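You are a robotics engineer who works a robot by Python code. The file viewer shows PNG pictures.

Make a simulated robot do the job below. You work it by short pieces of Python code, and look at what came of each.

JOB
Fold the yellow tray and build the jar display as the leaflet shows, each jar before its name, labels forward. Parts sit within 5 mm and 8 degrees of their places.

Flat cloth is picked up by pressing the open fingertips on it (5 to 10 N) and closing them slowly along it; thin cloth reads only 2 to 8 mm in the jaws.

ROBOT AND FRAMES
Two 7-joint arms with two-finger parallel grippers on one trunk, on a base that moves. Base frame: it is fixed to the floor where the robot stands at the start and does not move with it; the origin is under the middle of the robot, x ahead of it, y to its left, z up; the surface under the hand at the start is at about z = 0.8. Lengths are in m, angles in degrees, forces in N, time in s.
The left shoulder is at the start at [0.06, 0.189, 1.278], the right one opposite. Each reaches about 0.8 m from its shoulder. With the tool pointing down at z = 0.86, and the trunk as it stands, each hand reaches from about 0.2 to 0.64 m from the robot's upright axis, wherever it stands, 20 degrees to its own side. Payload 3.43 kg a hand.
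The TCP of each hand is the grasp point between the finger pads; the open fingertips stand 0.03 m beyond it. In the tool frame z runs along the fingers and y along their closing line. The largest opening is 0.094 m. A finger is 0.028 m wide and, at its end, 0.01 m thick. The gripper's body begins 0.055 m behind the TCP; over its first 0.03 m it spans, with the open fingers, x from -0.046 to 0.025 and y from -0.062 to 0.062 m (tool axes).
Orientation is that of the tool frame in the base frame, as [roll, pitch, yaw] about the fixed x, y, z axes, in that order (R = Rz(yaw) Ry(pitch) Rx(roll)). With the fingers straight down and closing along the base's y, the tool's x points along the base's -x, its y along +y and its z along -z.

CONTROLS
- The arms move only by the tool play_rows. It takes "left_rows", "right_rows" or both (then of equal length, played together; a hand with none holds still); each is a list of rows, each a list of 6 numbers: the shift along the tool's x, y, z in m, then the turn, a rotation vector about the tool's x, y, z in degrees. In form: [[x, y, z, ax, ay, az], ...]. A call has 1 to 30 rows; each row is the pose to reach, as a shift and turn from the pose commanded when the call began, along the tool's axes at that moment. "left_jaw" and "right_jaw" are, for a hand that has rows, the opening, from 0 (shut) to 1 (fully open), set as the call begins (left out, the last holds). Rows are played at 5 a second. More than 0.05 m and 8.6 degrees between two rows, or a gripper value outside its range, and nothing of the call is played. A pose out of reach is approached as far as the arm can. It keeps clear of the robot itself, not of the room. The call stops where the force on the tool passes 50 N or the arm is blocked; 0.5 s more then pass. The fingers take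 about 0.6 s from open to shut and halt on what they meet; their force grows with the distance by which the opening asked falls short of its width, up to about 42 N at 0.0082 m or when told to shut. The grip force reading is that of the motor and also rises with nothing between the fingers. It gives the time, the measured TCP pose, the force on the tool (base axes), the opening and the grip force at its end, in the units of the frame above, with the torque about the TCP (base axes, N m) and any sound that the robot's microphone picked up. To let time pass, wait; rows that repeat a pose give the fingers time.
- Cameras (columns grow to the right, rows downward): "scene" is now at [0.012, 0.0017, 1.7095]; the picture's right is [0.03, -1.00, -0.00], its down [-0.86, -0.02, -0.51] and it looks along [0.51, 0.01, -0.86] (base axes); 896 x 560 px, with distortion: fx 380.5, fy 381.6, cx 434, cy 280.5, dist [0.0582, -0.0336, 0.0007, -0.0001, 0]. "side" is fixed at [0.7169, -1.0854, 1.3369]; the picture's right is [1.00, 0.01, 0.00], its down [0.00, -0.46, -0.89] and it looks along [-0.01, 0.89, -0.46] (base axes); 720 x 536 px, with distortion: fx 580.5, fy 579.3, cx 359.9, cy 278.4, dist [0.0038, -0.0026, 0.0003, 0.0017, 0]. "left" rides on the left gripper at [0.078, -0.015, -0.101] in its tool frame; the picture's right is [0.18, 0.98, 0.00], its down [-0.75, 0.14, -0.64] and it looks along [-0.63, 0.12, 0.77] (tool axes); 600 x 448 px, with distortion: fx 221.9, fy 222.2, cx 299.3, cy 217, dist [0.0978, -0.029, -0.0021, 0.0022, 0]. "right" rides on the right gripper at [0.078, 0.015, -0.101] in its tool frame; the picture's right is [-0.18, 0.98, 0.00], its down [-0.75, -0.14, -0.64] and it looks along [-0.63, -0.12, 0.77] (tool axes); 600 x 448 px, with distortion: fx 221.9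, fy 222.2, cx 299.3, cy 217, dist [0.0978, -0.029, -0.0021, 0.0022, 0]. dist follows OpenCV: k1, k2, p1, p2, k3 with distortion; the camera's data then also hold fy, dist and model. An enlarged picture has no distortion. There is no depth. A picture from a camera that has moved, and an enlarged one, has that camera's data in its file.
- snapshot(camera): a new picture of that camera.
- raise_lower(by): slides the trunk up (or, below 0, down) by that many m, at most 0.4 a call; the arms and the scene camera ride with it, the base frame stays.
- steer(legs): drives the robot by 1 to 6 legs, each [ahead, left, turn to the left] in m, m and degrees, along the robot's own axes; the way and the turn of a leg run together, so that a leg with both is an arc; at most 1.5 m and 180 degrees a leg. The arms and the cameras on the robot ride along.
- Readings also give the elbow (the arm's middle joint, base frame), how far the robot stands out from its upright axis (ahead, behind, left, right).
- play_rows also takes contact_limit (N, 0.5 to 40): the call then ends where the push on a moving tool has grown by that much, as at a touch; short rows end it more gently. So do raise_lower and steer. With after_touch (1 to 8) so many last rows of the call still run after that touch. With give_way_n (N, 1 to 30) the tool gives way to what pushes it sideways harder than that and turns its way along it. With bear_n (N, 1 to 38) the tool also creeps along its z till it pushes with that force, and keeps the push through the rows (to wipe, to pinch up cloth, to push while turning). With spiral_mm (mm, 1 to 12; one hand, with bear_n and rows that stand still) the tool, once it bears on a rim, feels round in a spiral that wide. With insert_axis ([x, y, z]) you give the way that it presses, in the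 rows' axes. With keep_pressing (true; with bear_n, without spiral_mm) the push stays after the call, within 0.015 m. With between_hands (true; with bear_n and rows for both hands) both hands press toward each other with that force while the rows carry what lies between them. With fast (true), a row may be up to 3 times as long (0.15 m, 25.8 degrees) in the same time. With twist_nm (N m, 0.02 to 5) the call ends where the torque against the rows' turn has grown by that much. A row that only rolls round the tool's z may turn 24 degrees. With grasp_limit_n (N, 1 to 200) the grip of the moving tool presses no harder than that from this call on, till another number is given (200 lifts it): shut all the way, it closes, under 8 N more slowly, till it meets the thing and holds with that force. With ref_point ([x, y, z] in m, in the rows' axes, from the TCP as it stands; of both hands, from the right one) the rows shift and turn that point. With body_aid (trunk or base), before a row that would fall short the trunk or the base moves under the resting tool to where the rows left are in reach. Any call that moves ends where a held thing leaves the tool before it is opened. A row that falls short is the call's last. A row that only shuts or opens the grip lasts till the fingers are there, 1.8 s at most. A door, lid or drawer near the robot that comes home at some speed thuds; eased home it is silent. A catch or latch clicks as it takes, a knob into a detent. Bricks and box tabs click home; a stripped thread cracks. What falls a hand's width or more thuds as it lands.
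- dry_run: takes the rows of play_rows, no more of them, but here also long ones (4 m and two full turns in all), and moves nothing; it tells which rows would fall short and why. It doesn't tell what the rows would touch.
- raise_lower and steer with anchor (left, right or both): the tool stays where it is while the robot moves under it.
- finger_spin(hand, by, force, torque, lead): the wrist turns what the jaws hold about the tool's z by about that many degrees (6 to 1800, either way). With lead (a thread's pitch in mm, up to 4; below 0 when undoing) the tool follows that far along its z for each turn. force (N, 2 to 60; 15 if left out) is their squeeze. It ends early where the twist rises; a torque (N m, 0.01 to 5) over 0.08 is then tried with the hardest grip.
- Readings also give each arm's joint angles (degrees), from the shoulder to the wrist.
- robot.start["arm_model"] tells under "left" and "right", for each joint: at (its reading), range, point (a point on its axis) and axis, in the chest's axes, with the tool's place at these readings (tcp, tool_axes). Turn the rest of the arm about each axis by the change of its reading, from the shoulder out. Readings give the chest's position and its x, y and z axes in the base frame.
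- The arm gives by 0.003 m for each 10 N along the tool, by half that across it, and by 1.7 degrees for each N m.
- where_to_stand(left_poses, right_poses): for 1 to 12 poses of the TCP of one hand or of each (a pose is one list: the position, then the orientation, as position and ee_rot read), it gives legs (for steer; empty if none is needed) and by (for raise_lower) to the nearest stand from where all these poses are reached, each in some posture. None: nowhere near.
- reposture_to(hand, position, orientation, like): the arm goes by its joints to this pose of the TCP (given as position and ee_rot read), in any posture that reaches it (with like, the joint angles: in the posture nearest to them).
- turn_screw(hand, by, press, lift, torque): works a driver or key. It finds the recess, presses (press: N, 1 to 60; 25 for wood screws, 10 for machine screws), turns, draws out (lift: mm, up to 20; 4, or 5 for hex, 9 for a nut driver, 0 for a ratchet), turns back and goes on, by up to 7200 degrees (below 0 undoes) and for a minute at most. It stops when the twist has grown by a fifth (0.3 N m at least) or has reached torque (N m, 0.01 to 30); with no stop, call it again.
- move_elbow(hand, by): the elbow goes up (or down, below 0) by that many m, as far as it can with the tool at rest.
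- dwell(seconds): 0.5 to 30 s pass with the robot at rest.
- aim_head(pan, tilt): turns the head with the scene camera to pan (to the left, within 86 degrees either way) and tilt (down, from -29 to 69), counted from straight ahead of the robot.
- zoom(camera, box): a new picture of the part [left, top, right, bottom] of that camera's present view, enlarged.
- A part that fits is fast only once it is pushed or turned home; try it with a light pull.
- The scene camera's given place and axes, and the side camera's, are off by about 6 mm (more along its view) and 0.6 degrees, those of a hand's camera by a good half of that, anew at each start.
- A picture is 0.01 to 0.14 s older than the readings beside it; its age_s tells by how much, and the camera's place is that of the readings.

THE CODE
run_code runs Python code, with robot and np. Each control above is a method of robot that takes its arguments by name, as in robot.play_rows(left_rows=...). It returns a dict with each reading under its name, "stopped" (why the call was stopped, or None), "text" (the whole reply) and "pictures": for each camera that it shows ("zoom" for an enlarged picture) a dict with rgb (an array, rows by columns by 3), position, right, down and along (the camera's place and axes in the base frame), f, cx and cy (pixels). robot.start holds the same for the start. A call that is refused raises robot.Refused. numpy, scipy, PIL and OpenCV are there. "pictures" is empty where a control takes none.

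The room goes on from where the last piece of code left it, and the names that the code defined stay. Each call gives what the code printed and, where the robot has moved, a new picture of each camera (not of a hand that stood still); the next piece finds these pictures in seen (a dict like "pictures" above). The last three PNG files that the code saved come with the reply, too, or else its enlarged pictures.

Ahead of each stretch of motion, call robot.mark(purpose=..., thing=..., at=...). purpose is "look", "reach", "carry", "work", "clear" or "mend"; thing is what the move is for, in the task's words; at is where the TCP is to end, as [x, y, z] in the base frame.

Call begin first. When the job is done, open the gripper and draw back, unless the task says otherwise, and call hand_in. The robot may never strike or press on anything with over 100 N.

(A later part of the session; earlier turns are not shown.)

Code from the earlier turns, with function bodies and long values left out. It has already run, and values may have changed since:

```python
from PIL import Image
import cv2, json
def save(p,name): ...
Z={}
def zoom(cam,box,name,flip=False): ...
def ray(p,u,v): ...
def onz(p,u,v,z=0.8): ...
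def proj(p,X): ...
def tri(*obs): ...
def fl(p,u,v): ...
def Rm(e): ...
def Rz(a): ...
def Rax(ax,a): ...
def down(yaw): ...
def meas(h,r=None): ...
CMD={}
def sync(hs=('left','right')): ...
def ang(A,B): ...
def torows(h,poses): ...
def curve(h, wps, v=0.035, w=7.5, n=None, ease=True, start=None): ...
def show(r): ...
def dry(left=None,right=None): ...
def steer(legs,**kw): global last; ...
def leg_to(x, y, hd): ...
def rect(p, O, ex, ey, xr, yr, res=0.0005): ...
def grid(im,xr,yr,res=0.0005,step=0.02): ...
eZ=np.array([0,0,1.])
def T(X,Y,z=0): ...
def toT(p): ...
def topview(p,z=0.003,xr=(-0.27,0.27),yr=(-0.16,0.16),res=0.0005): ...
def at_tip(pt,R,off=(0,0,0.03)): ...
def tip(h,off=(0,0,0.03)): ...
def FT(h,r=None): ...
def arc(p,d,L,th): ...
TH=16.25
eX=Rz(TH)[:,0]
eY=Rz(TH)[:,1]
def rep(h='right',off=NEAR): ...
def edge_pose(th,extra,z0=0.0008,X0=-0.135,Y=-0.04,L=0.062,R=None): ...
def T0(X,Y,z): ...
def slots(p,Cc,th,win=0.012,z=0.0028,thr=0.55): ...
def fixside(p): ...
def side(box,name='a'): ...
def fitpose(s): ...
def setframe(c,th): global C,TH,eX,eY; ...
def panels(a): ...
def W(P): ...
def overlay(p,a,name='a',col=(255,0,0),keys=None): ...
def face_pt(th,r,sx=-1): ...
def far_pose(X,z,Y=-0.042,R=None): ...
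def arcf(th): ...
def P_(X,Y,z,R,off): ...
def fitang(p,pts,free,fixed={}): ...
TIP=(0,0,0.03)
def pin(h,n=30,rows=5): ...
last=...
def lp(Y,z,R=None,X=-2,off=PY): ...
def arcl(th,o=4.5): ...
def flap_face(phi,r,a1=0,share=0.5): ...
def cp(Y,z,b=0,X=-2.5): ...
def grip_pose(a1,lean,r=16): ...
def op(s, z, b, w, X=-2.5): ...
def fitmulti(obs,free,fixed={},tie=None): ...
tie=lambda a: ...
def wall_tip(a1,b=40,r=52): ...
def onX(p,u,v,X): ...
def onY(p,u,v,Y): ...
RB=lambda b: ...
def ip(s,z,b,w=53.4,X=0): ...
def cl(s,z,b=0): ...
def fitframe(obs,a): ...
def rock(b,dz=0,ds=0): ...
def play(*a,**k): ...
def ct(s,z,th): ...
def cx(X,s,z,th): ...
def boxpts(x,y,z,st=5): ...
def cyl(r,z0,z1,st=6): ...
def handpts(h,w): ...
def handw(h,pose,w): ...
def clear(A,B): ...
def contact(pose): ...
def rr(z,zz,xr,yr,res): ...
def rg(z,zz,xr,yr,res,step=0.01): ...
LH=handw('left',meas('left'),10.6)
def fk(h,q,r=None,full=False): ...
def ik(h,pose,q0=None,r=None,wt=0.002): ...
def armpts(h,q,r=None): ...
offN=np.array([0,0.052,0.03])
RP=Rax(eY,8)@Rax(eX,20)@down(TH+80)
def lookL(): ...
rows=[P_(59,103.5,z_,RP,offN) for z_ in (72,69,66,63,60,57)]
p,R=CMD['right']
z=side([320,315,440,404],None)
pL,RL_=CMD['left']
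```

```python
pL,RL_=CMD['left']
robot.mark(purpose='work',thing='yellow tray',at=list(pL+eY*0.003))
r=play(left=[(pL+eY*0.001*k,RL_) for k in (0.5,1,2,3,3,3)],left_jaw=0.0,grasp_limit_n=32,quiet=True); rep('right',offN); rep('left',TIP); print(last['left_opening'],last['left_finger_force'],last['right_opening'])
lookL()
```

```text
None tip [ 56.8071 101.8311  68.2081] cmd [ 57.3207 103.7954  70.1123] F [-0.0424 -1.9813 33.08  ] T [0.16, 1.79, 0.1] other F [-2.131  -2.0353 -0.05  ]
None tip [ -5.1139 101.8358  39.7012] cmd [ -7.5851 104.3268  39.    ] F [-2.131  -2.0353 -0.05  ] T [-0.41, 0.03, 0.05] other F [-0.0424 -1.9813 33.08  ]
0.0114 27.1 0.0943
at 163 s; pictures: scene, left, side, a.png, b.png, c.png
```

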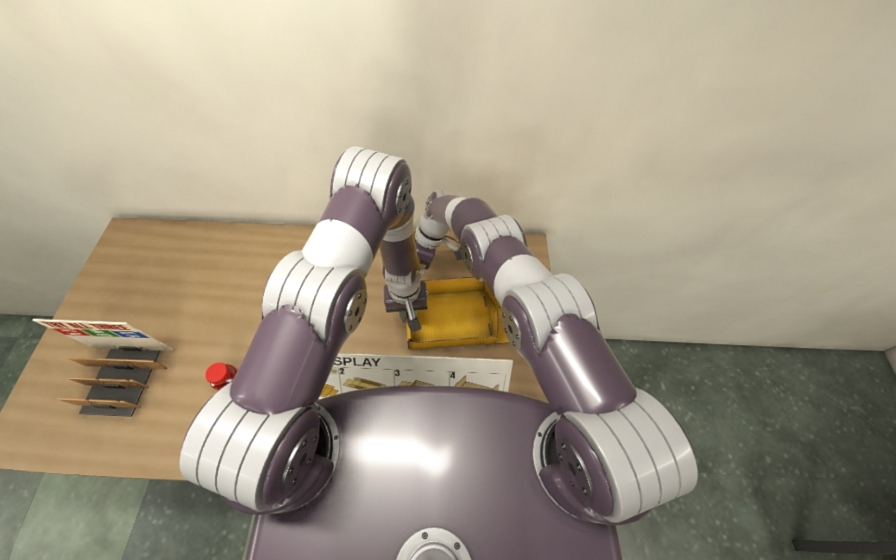

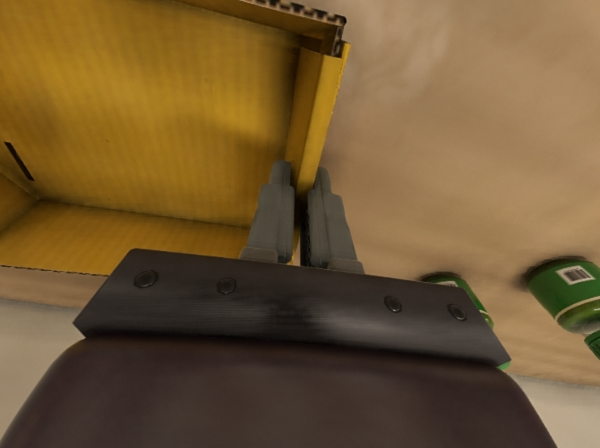

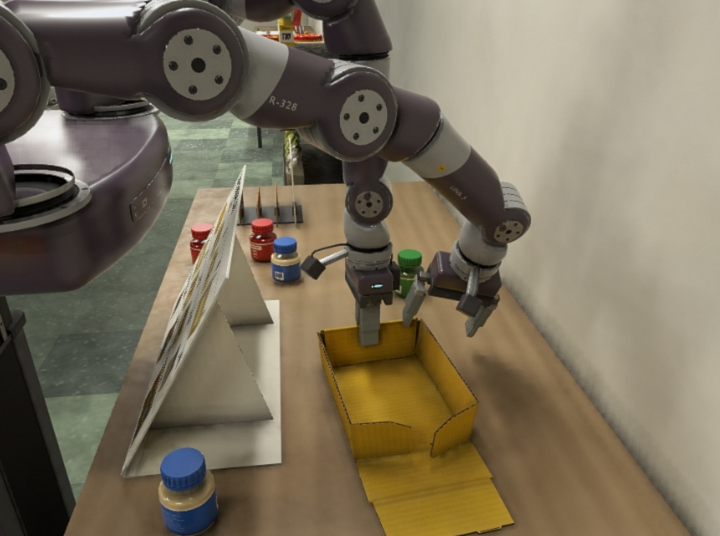

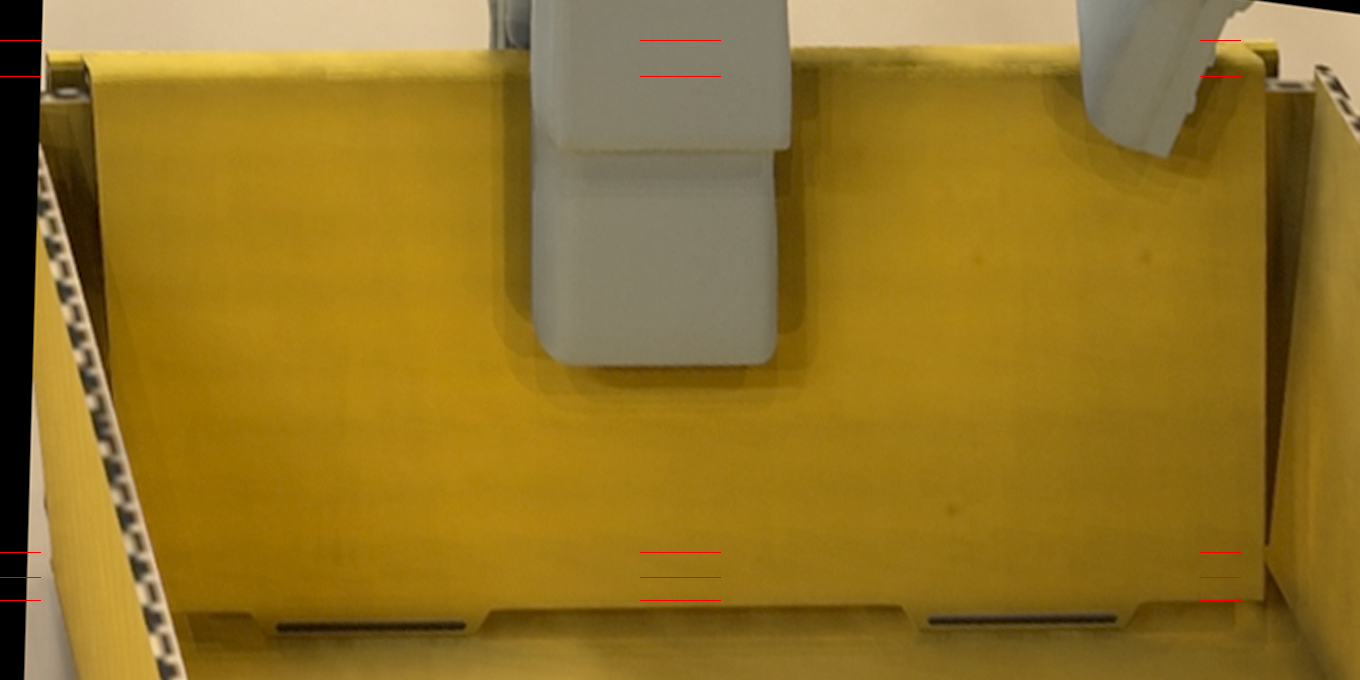

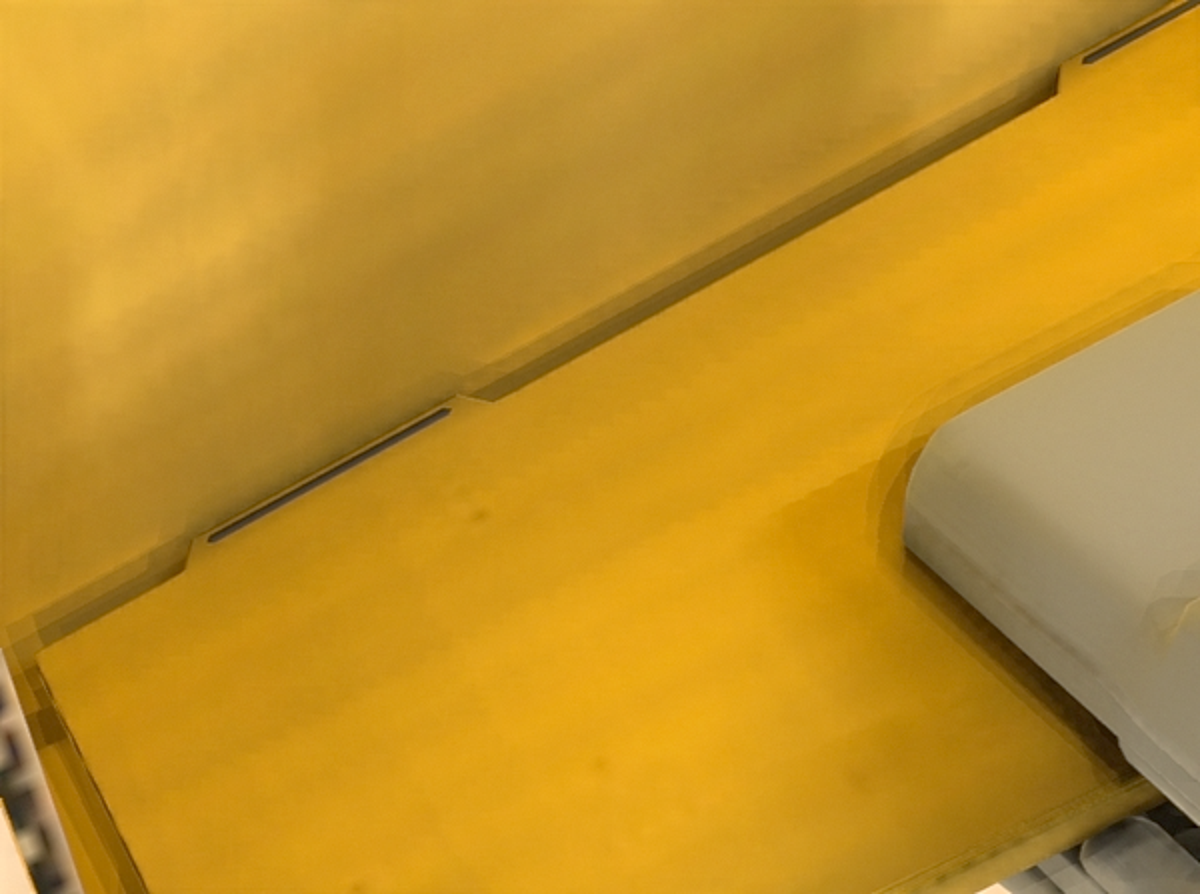

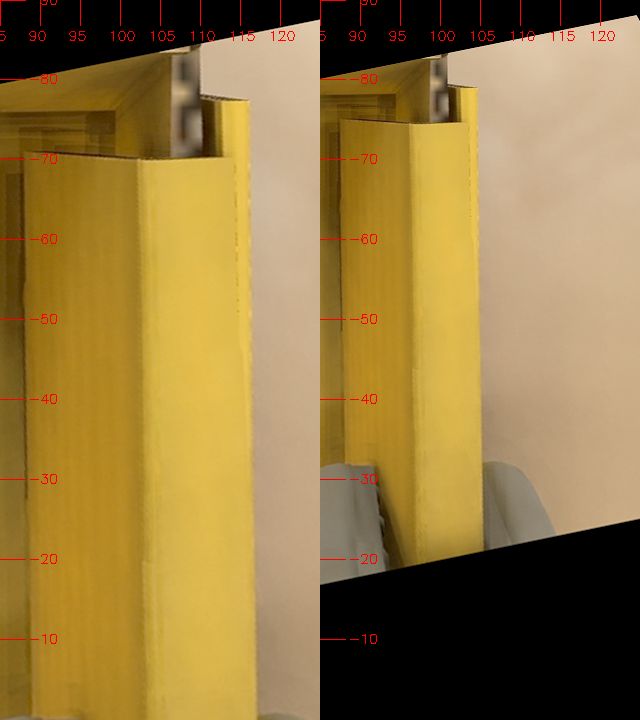

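```python
p,R=CMD['right']
r=play(right=[(p,R)]*5,bear_n=10,keep_pressing=True,insert_axis=list(map(float,R.T@np.array([0,0,-1.]))),quiet=True); rep('right',offN); rep('left',TIP); print(last['left_opening'],last['left_finger_force'],last['right_opening'])
lookL()
```

```text
None tip [ 56.5531 103.3303  68.5629] cmd [ 56.5531 103.3303  68.5629] F [ 0.3942 -1.9692 16.54  ] T [0.07, 0.66, -0.03] other F [-2.9155 -0.9056  0.04  ]
None tip [ -5.934  103.1299  39.7008] cmd [ -7.5851 104.3268  39.    ] F [-2.9155 -0.9056  0.04  ] T [0.04, 0.01, 0.06] other F [ 0.3942 -1.9692 16.54  ]
0.0096 42.2 0.0943
at 165 s; pictures: scene, side, a.png, b.png, c.png
```

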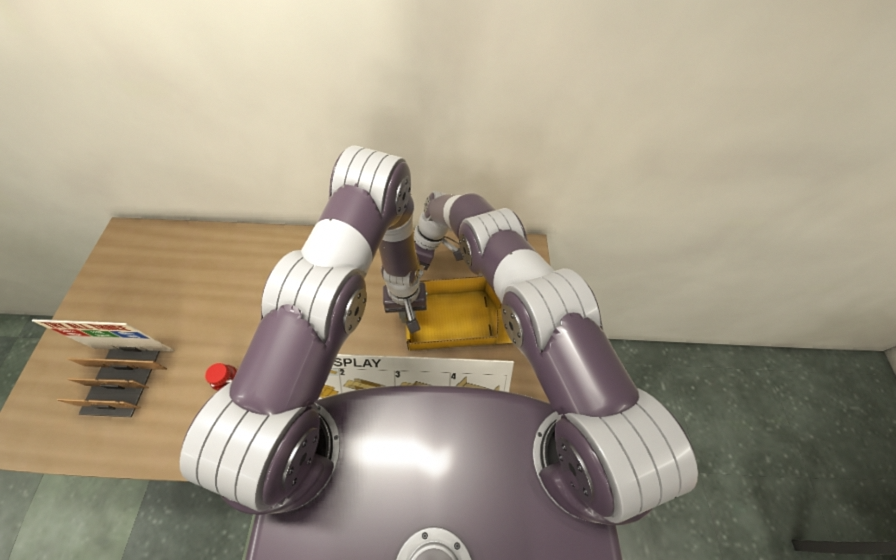

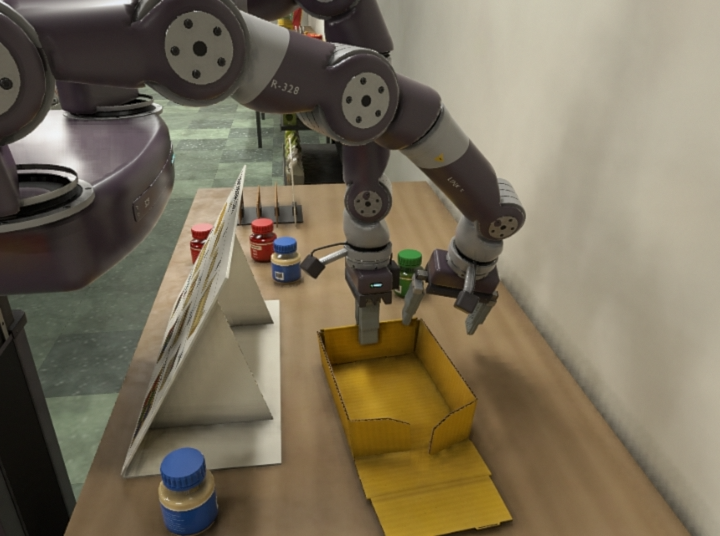

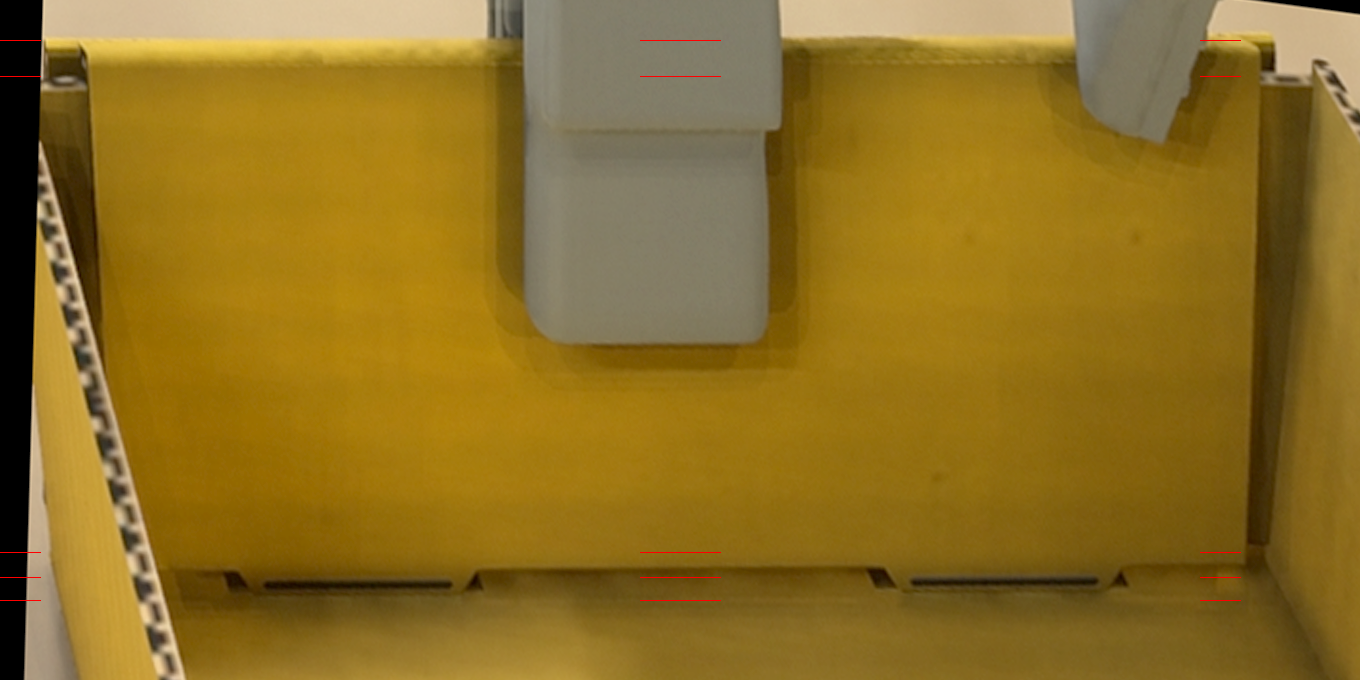

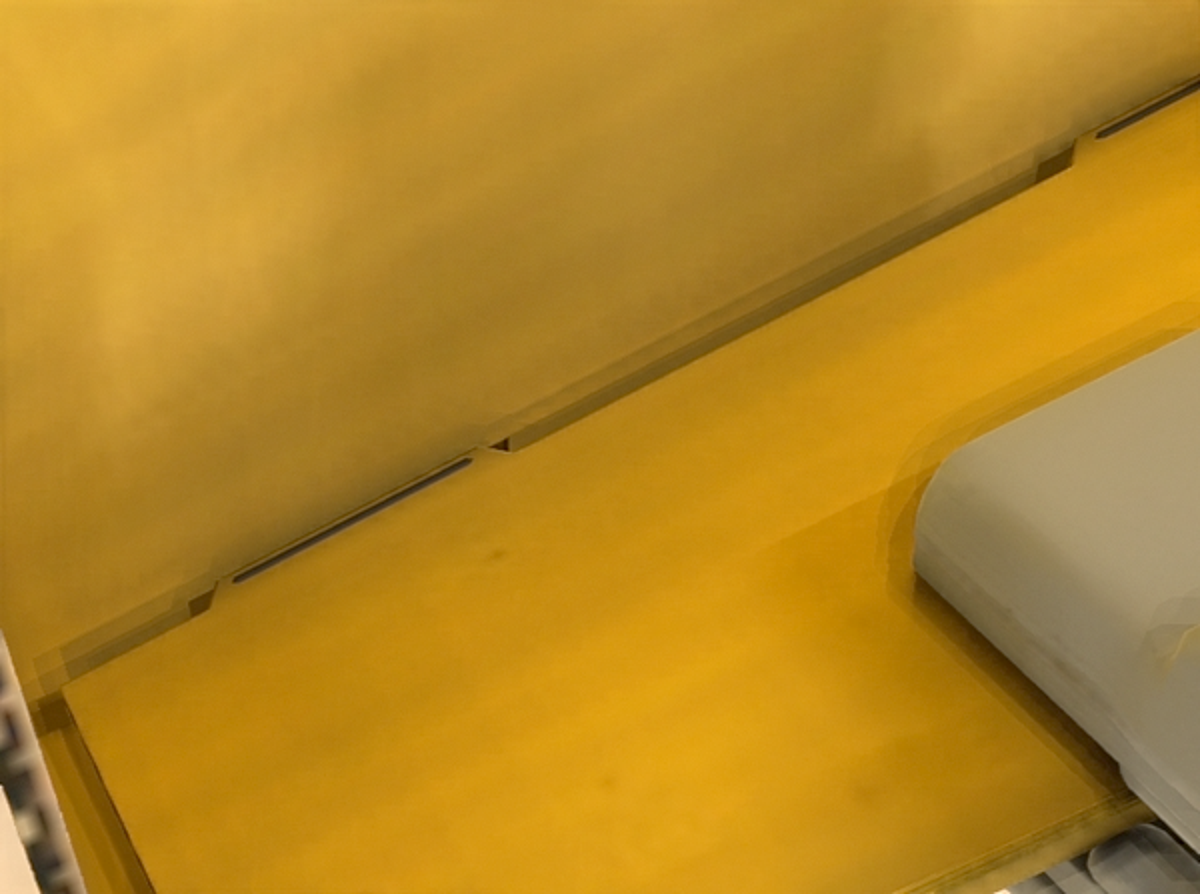

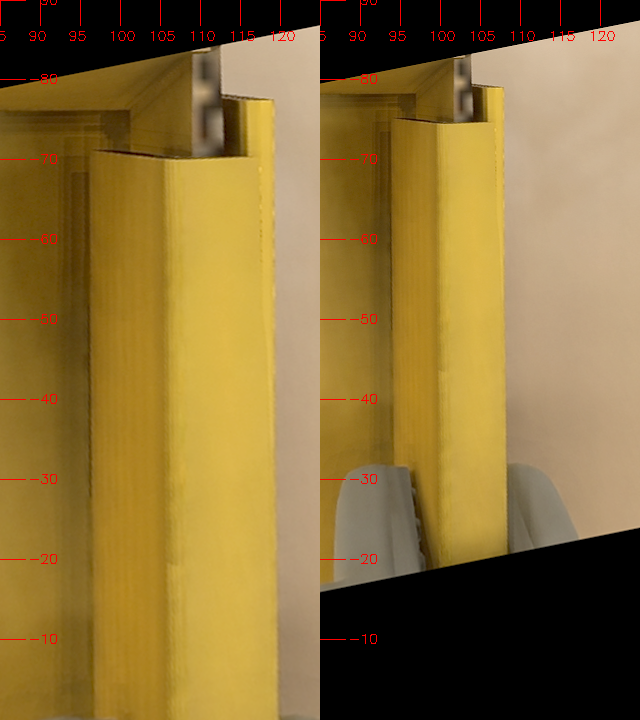

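```python
p,R=CMD['right']
r=play(right=[(p,R)]*4,bear_n=35,keep_pressing=True,insert_axis=list(map(float,R.T@np.array([0,0,-1.]))),quiet=True); rep('right',offN); rep('left',TIP); print(last['left_opening'],last['left_finger_force'],last['right_opening'])
pL,RL_=CMD['left']
r=play(left=[(pL,RL_)]*4,left_jaw=0.0,grasp_limit_n=8,quiet=True); rep('right',offN); rep('left',TIP); print(last['left_opening'],last['left_finger_force'],last['right_opening'])
lookL()
```

```text
None tip [ 57.3007 103.1674  67.8347] cmd [ 57.3007 103.1674  67.8347] F [-1.7423  0.2909 26.52  ] T [0.23, 1.76, -0.02] other F [4.4583 0.0773 0.08  ]
None tip [ -5.9813 103.3485  39.7008] cmd [ -7.5851 104.3268  39.    ] F [4.4583 0.0773 0.08  ] T [0.14, 0.21, 0.1] other F [-1.7423  0.2909 26.52  ]
0.0096 41.7 0.0943
None tip [ 57.3876 103.6242  67.4349] cmd [ 57.3007 103.1674  67.8347] F [-1.1186  1.2358 33.19  ] T [0.24, 1.8, -0.02] other F [ 4.0847 -1.2619  0.62  ]
None tip [ -6.0529 102.8646  39.8007] cmd [ -7.5851 104.3268  39.    ] F [ 4.0847 -1.2619  0.62  ] T [0.11, 0.05, 0.03] other F [-1.1186  1.2358 33.19  ]
0.0103 10.9 0.0943
at 167 s; pictures: scene, side, a.png, b.png, c.png
```

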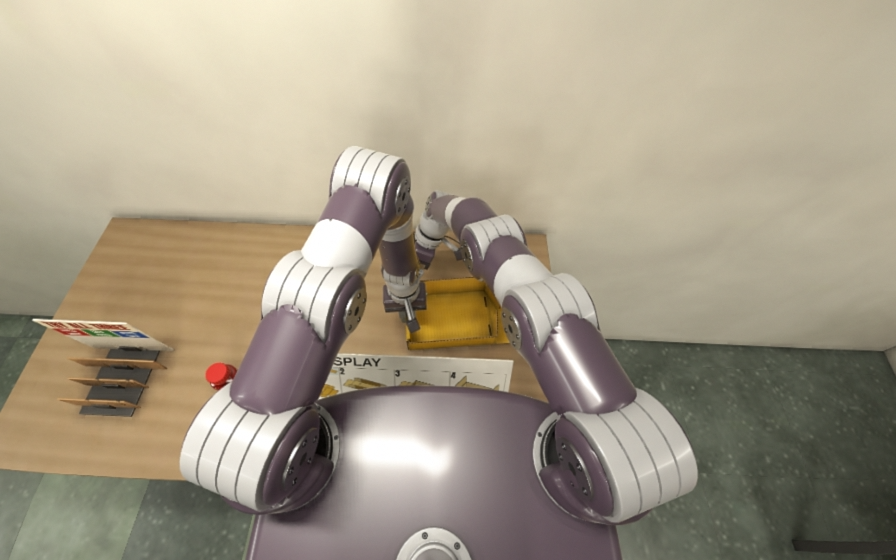

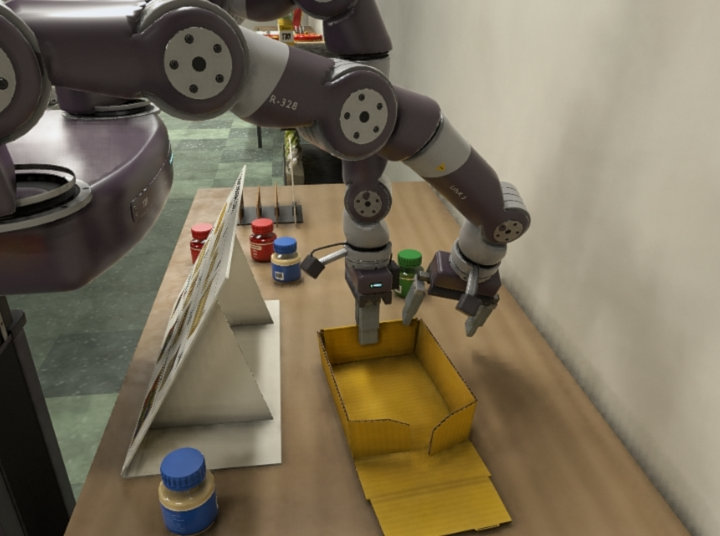

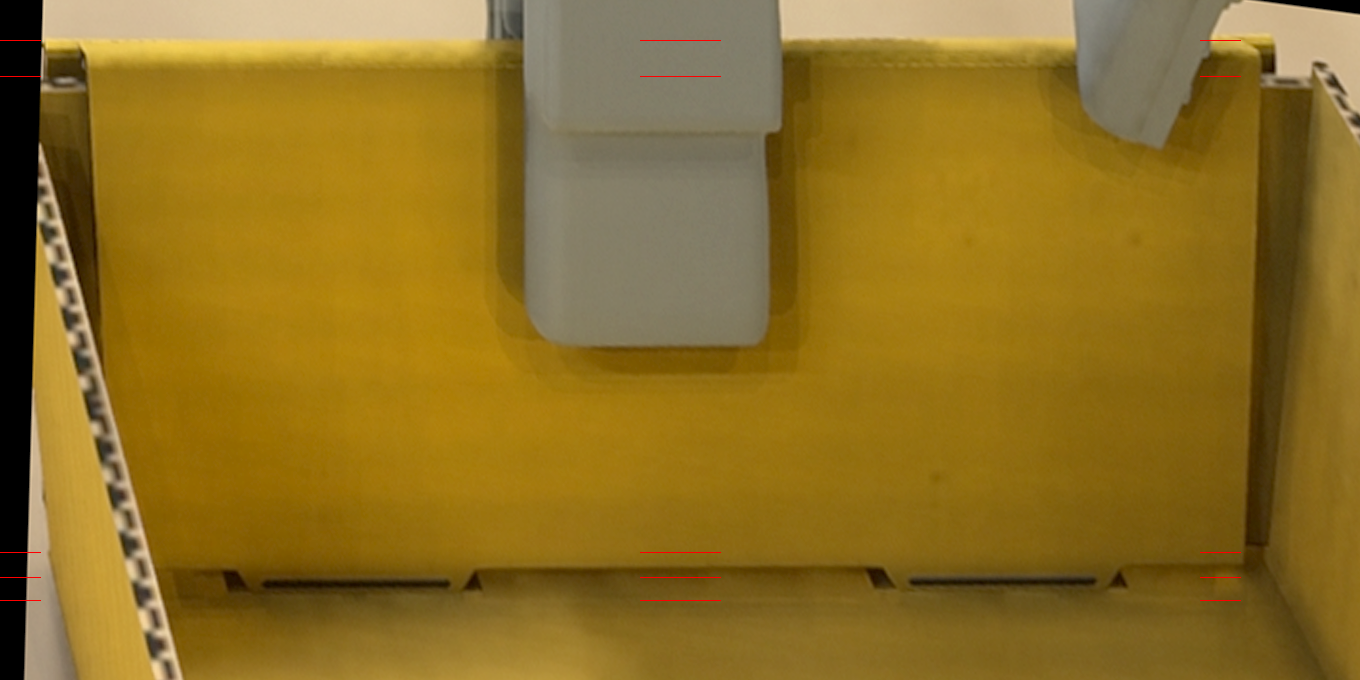

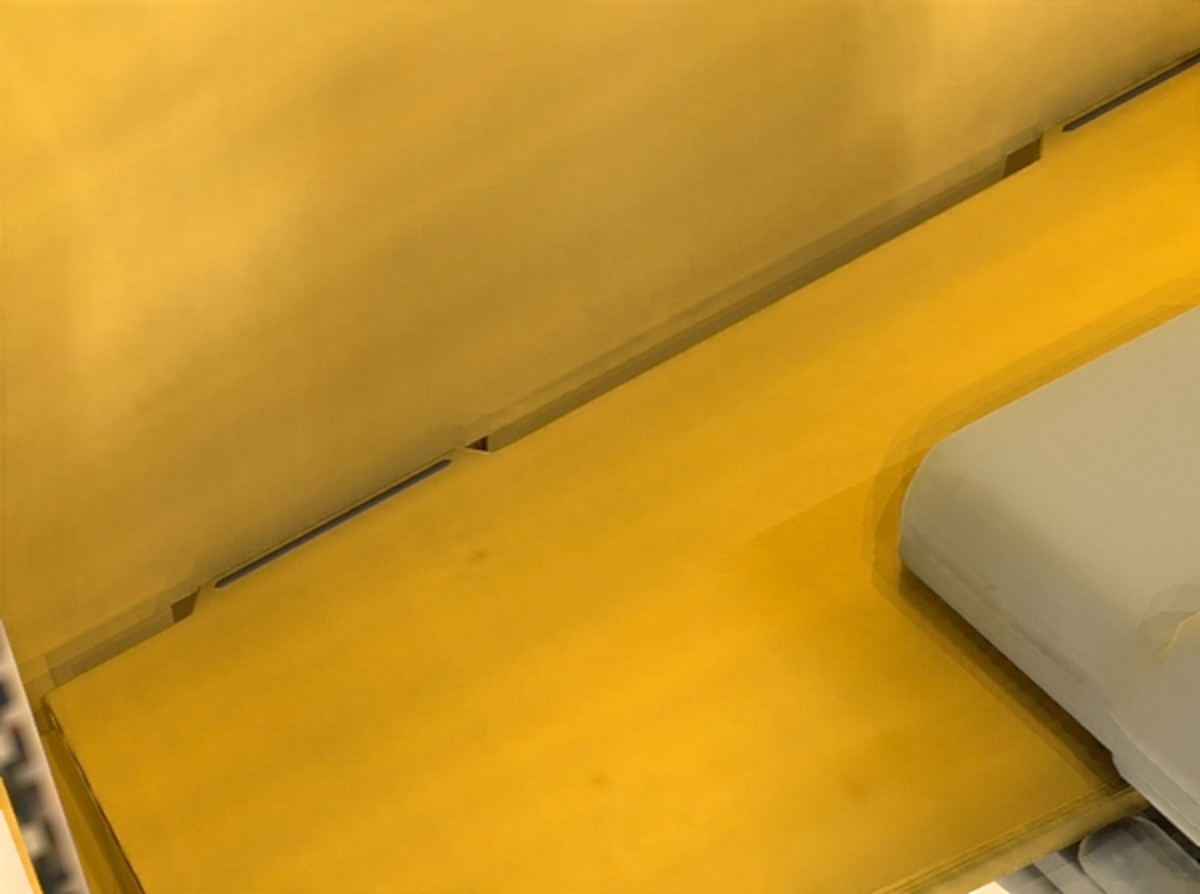

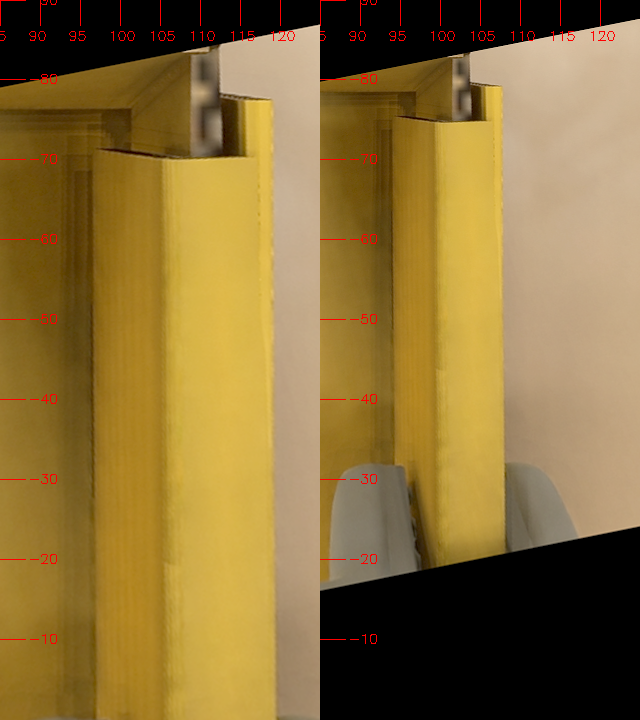

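```python
pL,RL_=CMD['left']
r=play(left=[(pL,RL_)]*5,left_jaw=0.0150/0.094,grasp_limit_n=200,quiet=True); rep('right',offN); rep('left',TIP); print(last['left_opening'],last['left_finger_force'],last['right_opening'])
lookL()
```

```text
None tip [ 57.6079 102.6521  67.2127] cmd [ 57.3007 103.1674  67.8347] F [-0.2479 -0.5249 33.25  ] T [0.14, 1.78, 0.07] other F [0.5653 0.0308 0.25  ]
None tip [ -5.6361 103.6869  39.6007] cmd [ -7.5851 104.3268  39.    ] F [0.5653 0.0308 0.25  ] T [-0.01, -0.02, -0.01] other F [-0.2479 -0.5249 33.25  ]
0.0153 0.1 0.0943
at 169 s; pictures: scene, left, side, a.png, b.png, c.png
```

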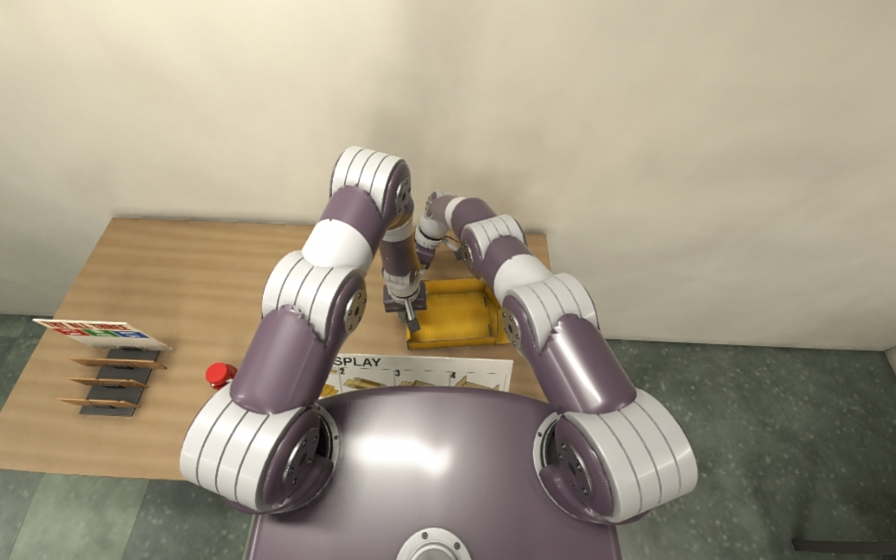

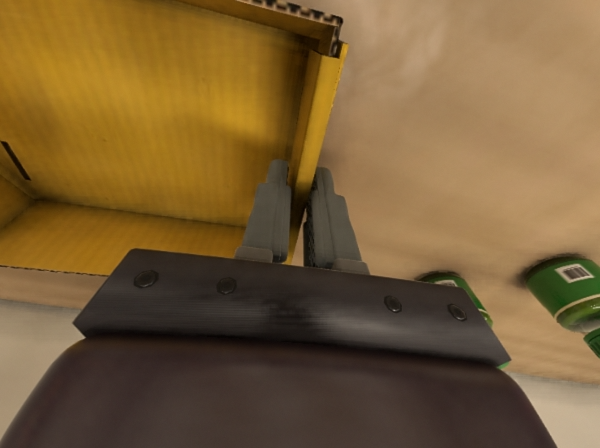

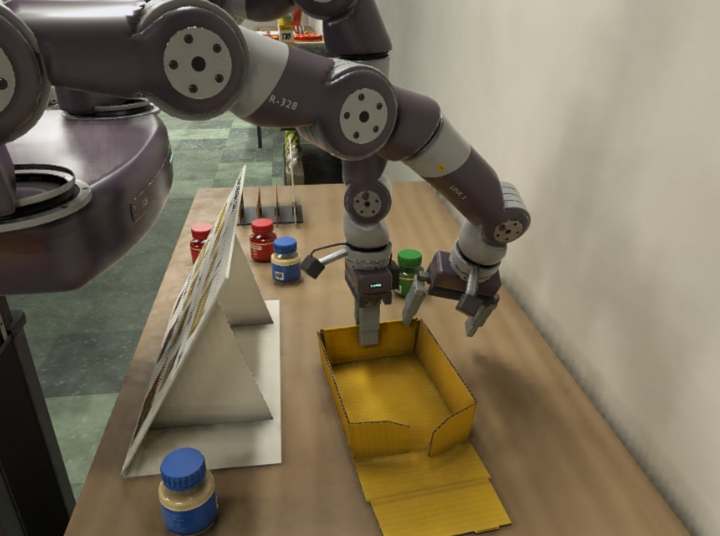

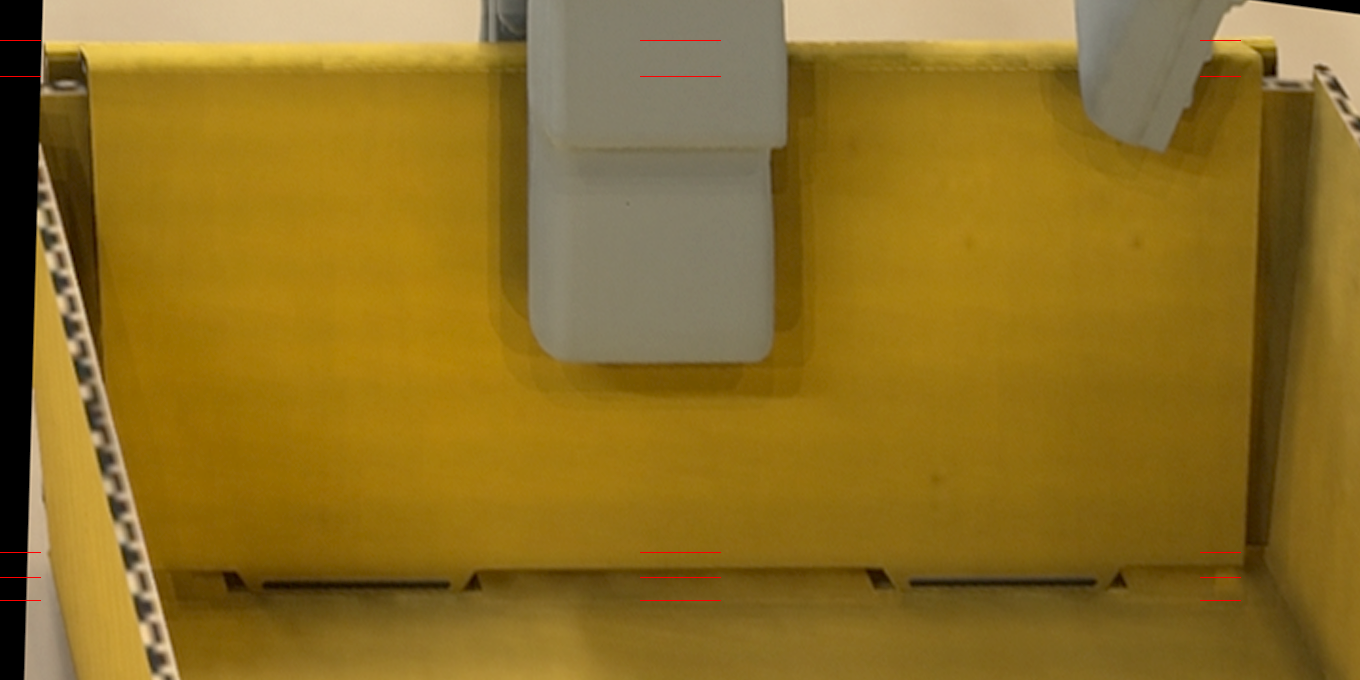

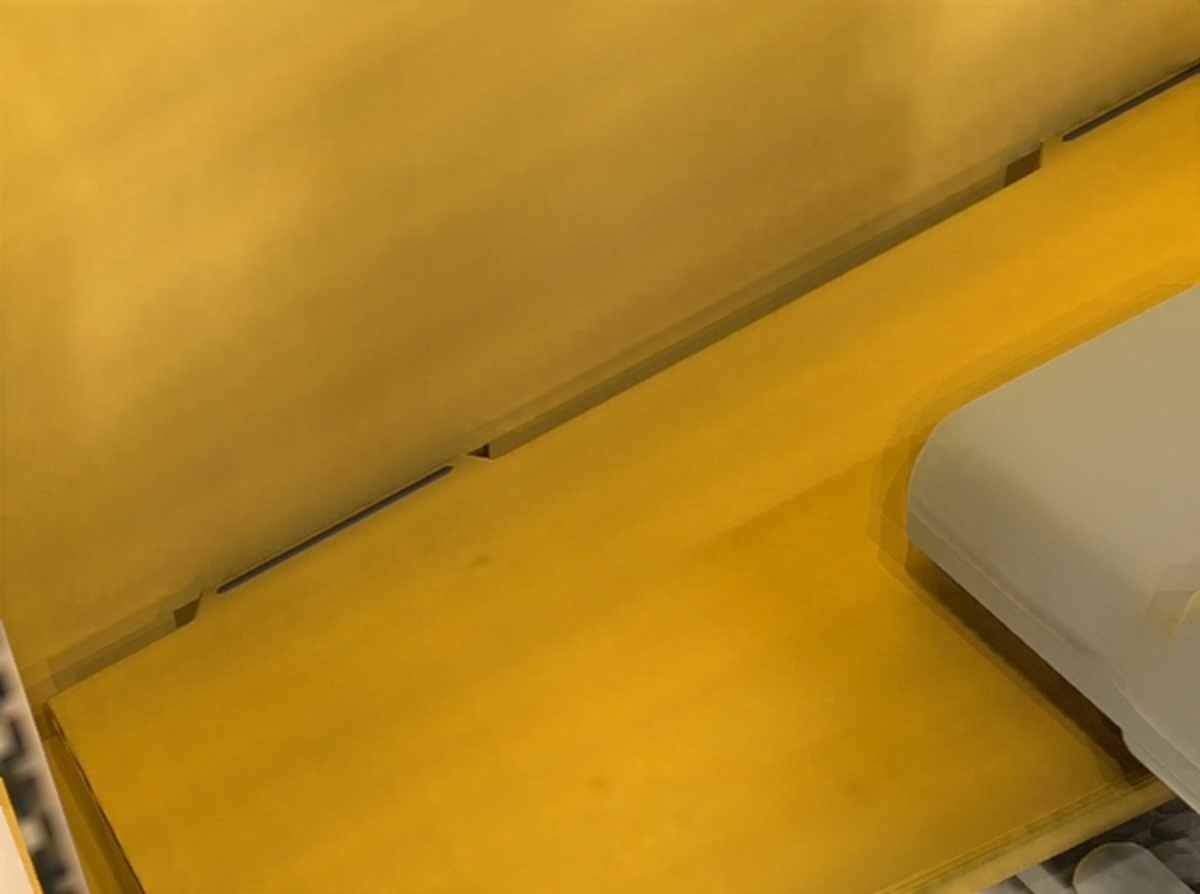

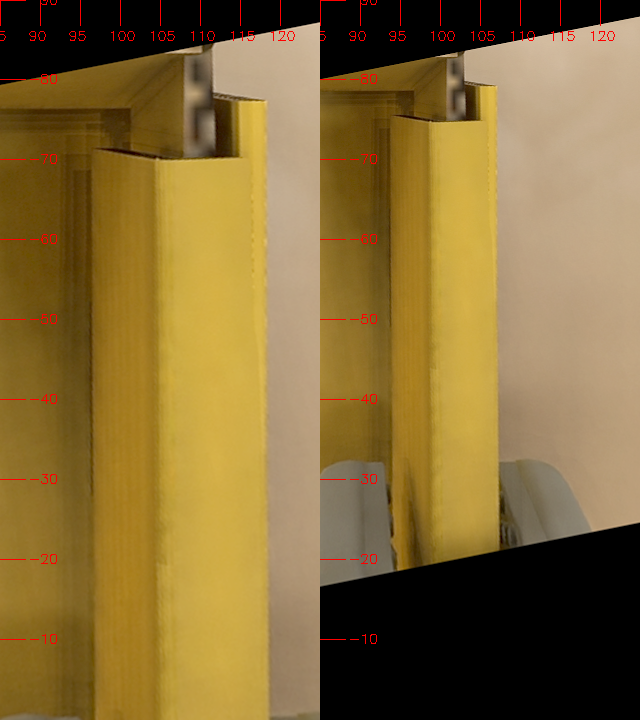

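```python
def tabview():
    z=robot.zoom(camera='right',box=[335,70,395,115])['pictures']['zoom']
    return np.array(Image.fromarray(np.clip((z['rgb']/255.)**0.7*255*1.2,0,255).astype(np.uint8)))
def tabside():
    z=side([320,315,440,404],None)
    r=rect(z,T(0,0.1011,0),eX,eZ,(0.0,0.075),(-0.005,0.012),0.000125); r2=rect(z,T(0,0.1011,0),eX,eZ,(0.0,0.075),(0.058,0.075),0.000125)
    return np.clip((np.concatenate([r2[:136,:600],r[:136,:600]])/255.)**0.7*255*1.2,0,255).astype(np.uint8)
v0=tabview(); s0=tabside()
r=robot.dwell(seconds=4); last=r; print(r['text'])
rep('right',offN)
v1=tabview(); s1=tabside()
Image.fromarray(np.concatenate([np.concatenate([v0,s0]),np.concatenate([v1,s1])],1)).save('a.png')
```

```text
t: 172.8
left_position: [0.7196, -0.3187, 0.8697]
left_ee_rot: [-179.6, 0.0, -165.1]
left_wrist_force: [-0.6, 0.0, -0.9]
left_mean force: [0.03, 0.04, 0.07]
left_ft_torque: [-0.01, -0.03, 0.02]
left_opening: 0.0153
left_finger_force: 0.0
left_joint angles: [-18.0, 75.1, -4.6, 106.6, 7.0, 2.8, 16.6]
left_elbow: [0.6724, -0.3111, 1.3415]
right_position: [0.839, -0.3092, 0.8822]
right_ee_rot: [165.3, 18.7, -89.9]
right_wrist_force: [0.0, -0.1, 33.2]
right_mean force: [0.1, -0.74, 33.19]
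right_still pressing with: 35
right_ft_torque: [0.18, 1.74, 0.02]
right_opening: 0.0943
right_finger_force: 0.4
right_joint angles: [-20.0, 90.7, 7.1, 33.4, 28.2, 56.5, -80.7]
right_elbow: [0.6934, -0.4823, 1.2217]
trunk travel left (down, up): [-0.853, 0.137]
robot x, y, heading: [0.3316, -0.4576, 8.9]
stands out: [0.607, 0.263, 0.271, 0.273]
chest position: [0.3307, -0.4588, 1.2802]
chest axes: [[0.9872, 0.1594, 0.0004], [-0.1594, 0.9872, 0.0004], [-0.0003, -0.0005, 1.0]]
head pan, tilt: [1.5, 59.6]
stops so far: 2, the hardest at 65 N
None tip [ 57.6079 102.6521  67.2127] cmd [ 57.3007 103.1674  67.8347] F [-0.0866 -0.7417 33.19  ] T [0.18, 1.74, 0.02] other F [0.039  0.0313 0.07  ]
at 173 s; pictures: scene, side, a.png
```

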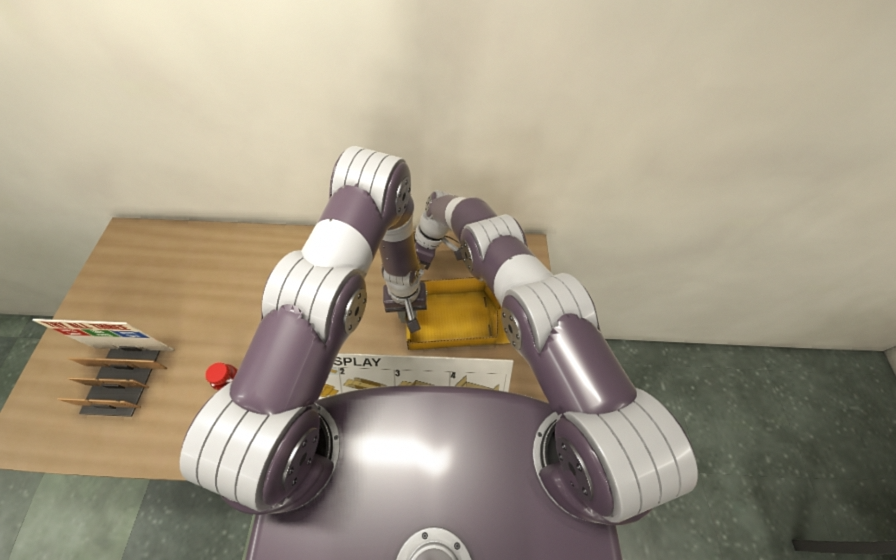

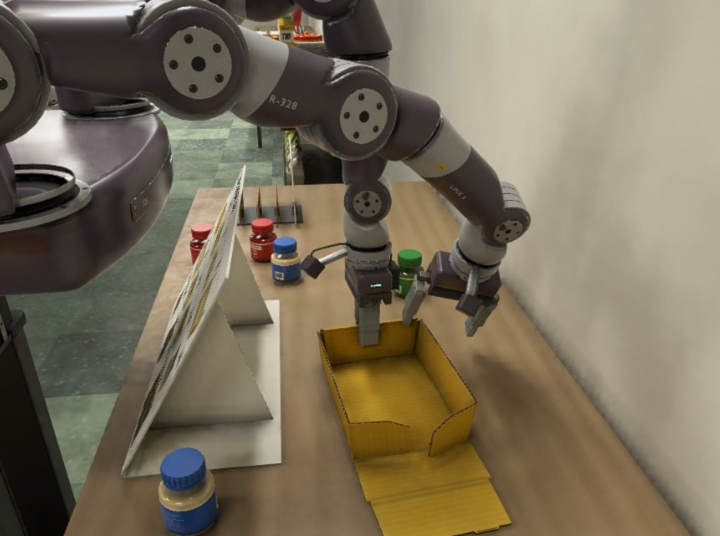

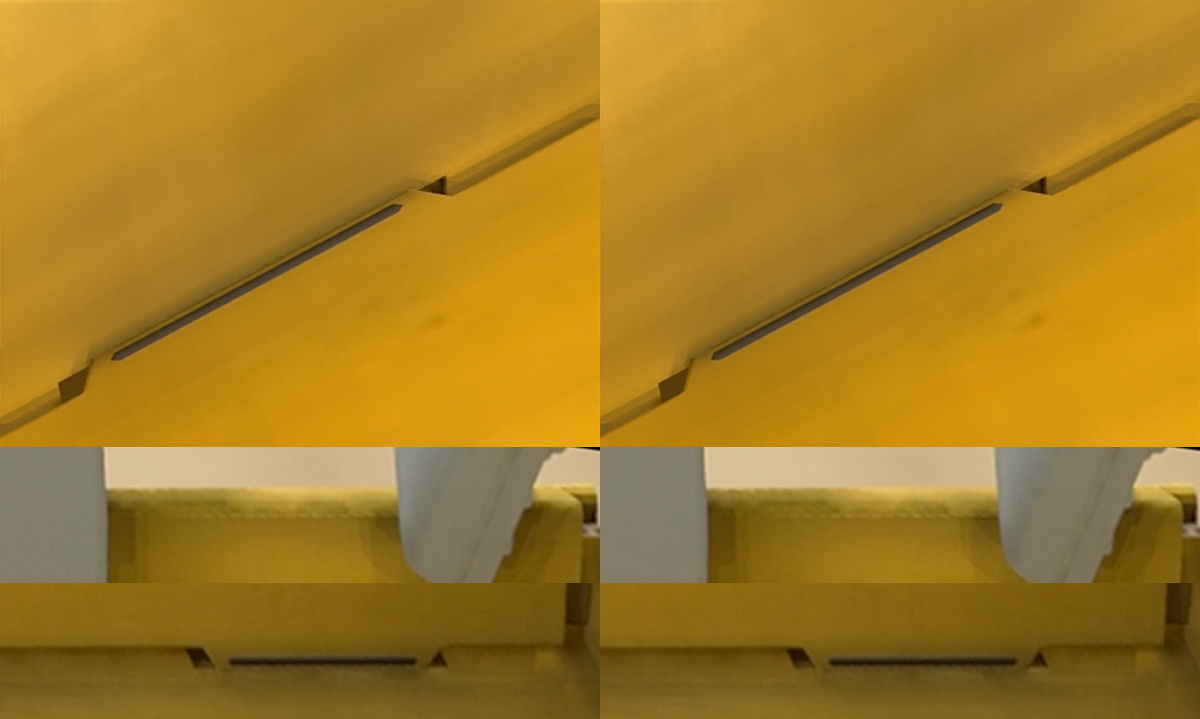

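```python
p,R=CMD['right']
r=play(right=[(p,R)]*6,bear_n=10,keep_pressing=True,insert_axis=list(map(float,R.T@np.array([0,0,-1.]))),quiet=True); rep('right',offN); rep('left',TIP); print(last['left_opening'],last['left_finger_force'],last['right_opening'])
v2=tabview(); s2=tabside()
zoom('left',[300,0,380,90],'c')
Image.fromarray(np.concatenate([np.concatenate([v1,s1]),np.concatenate([v2,s2])],1)).save('a.png')
```

```text
None tip [ 57.1069 104.1924  68.9485] cmd [ 57.1069 104.1924  68.9485] F [ 1.1553 -1.6168 15.64  ] T [0.02, 0.53, 0.06] other F [-0.116  0.071  0.09 ]
None tip [ -4.1391 103.3423  39.5005] cmd [ -7.5851 104.3268  39.    ] F [-0.116  0.071  0.09 ] T [0.01, 0.01, 0.02] other F [ 1.1553 -1.6168 15.64  ]
0.0153 0.1 0.0943
at 174 s; pictures: scene, side, c.png, a.png
```

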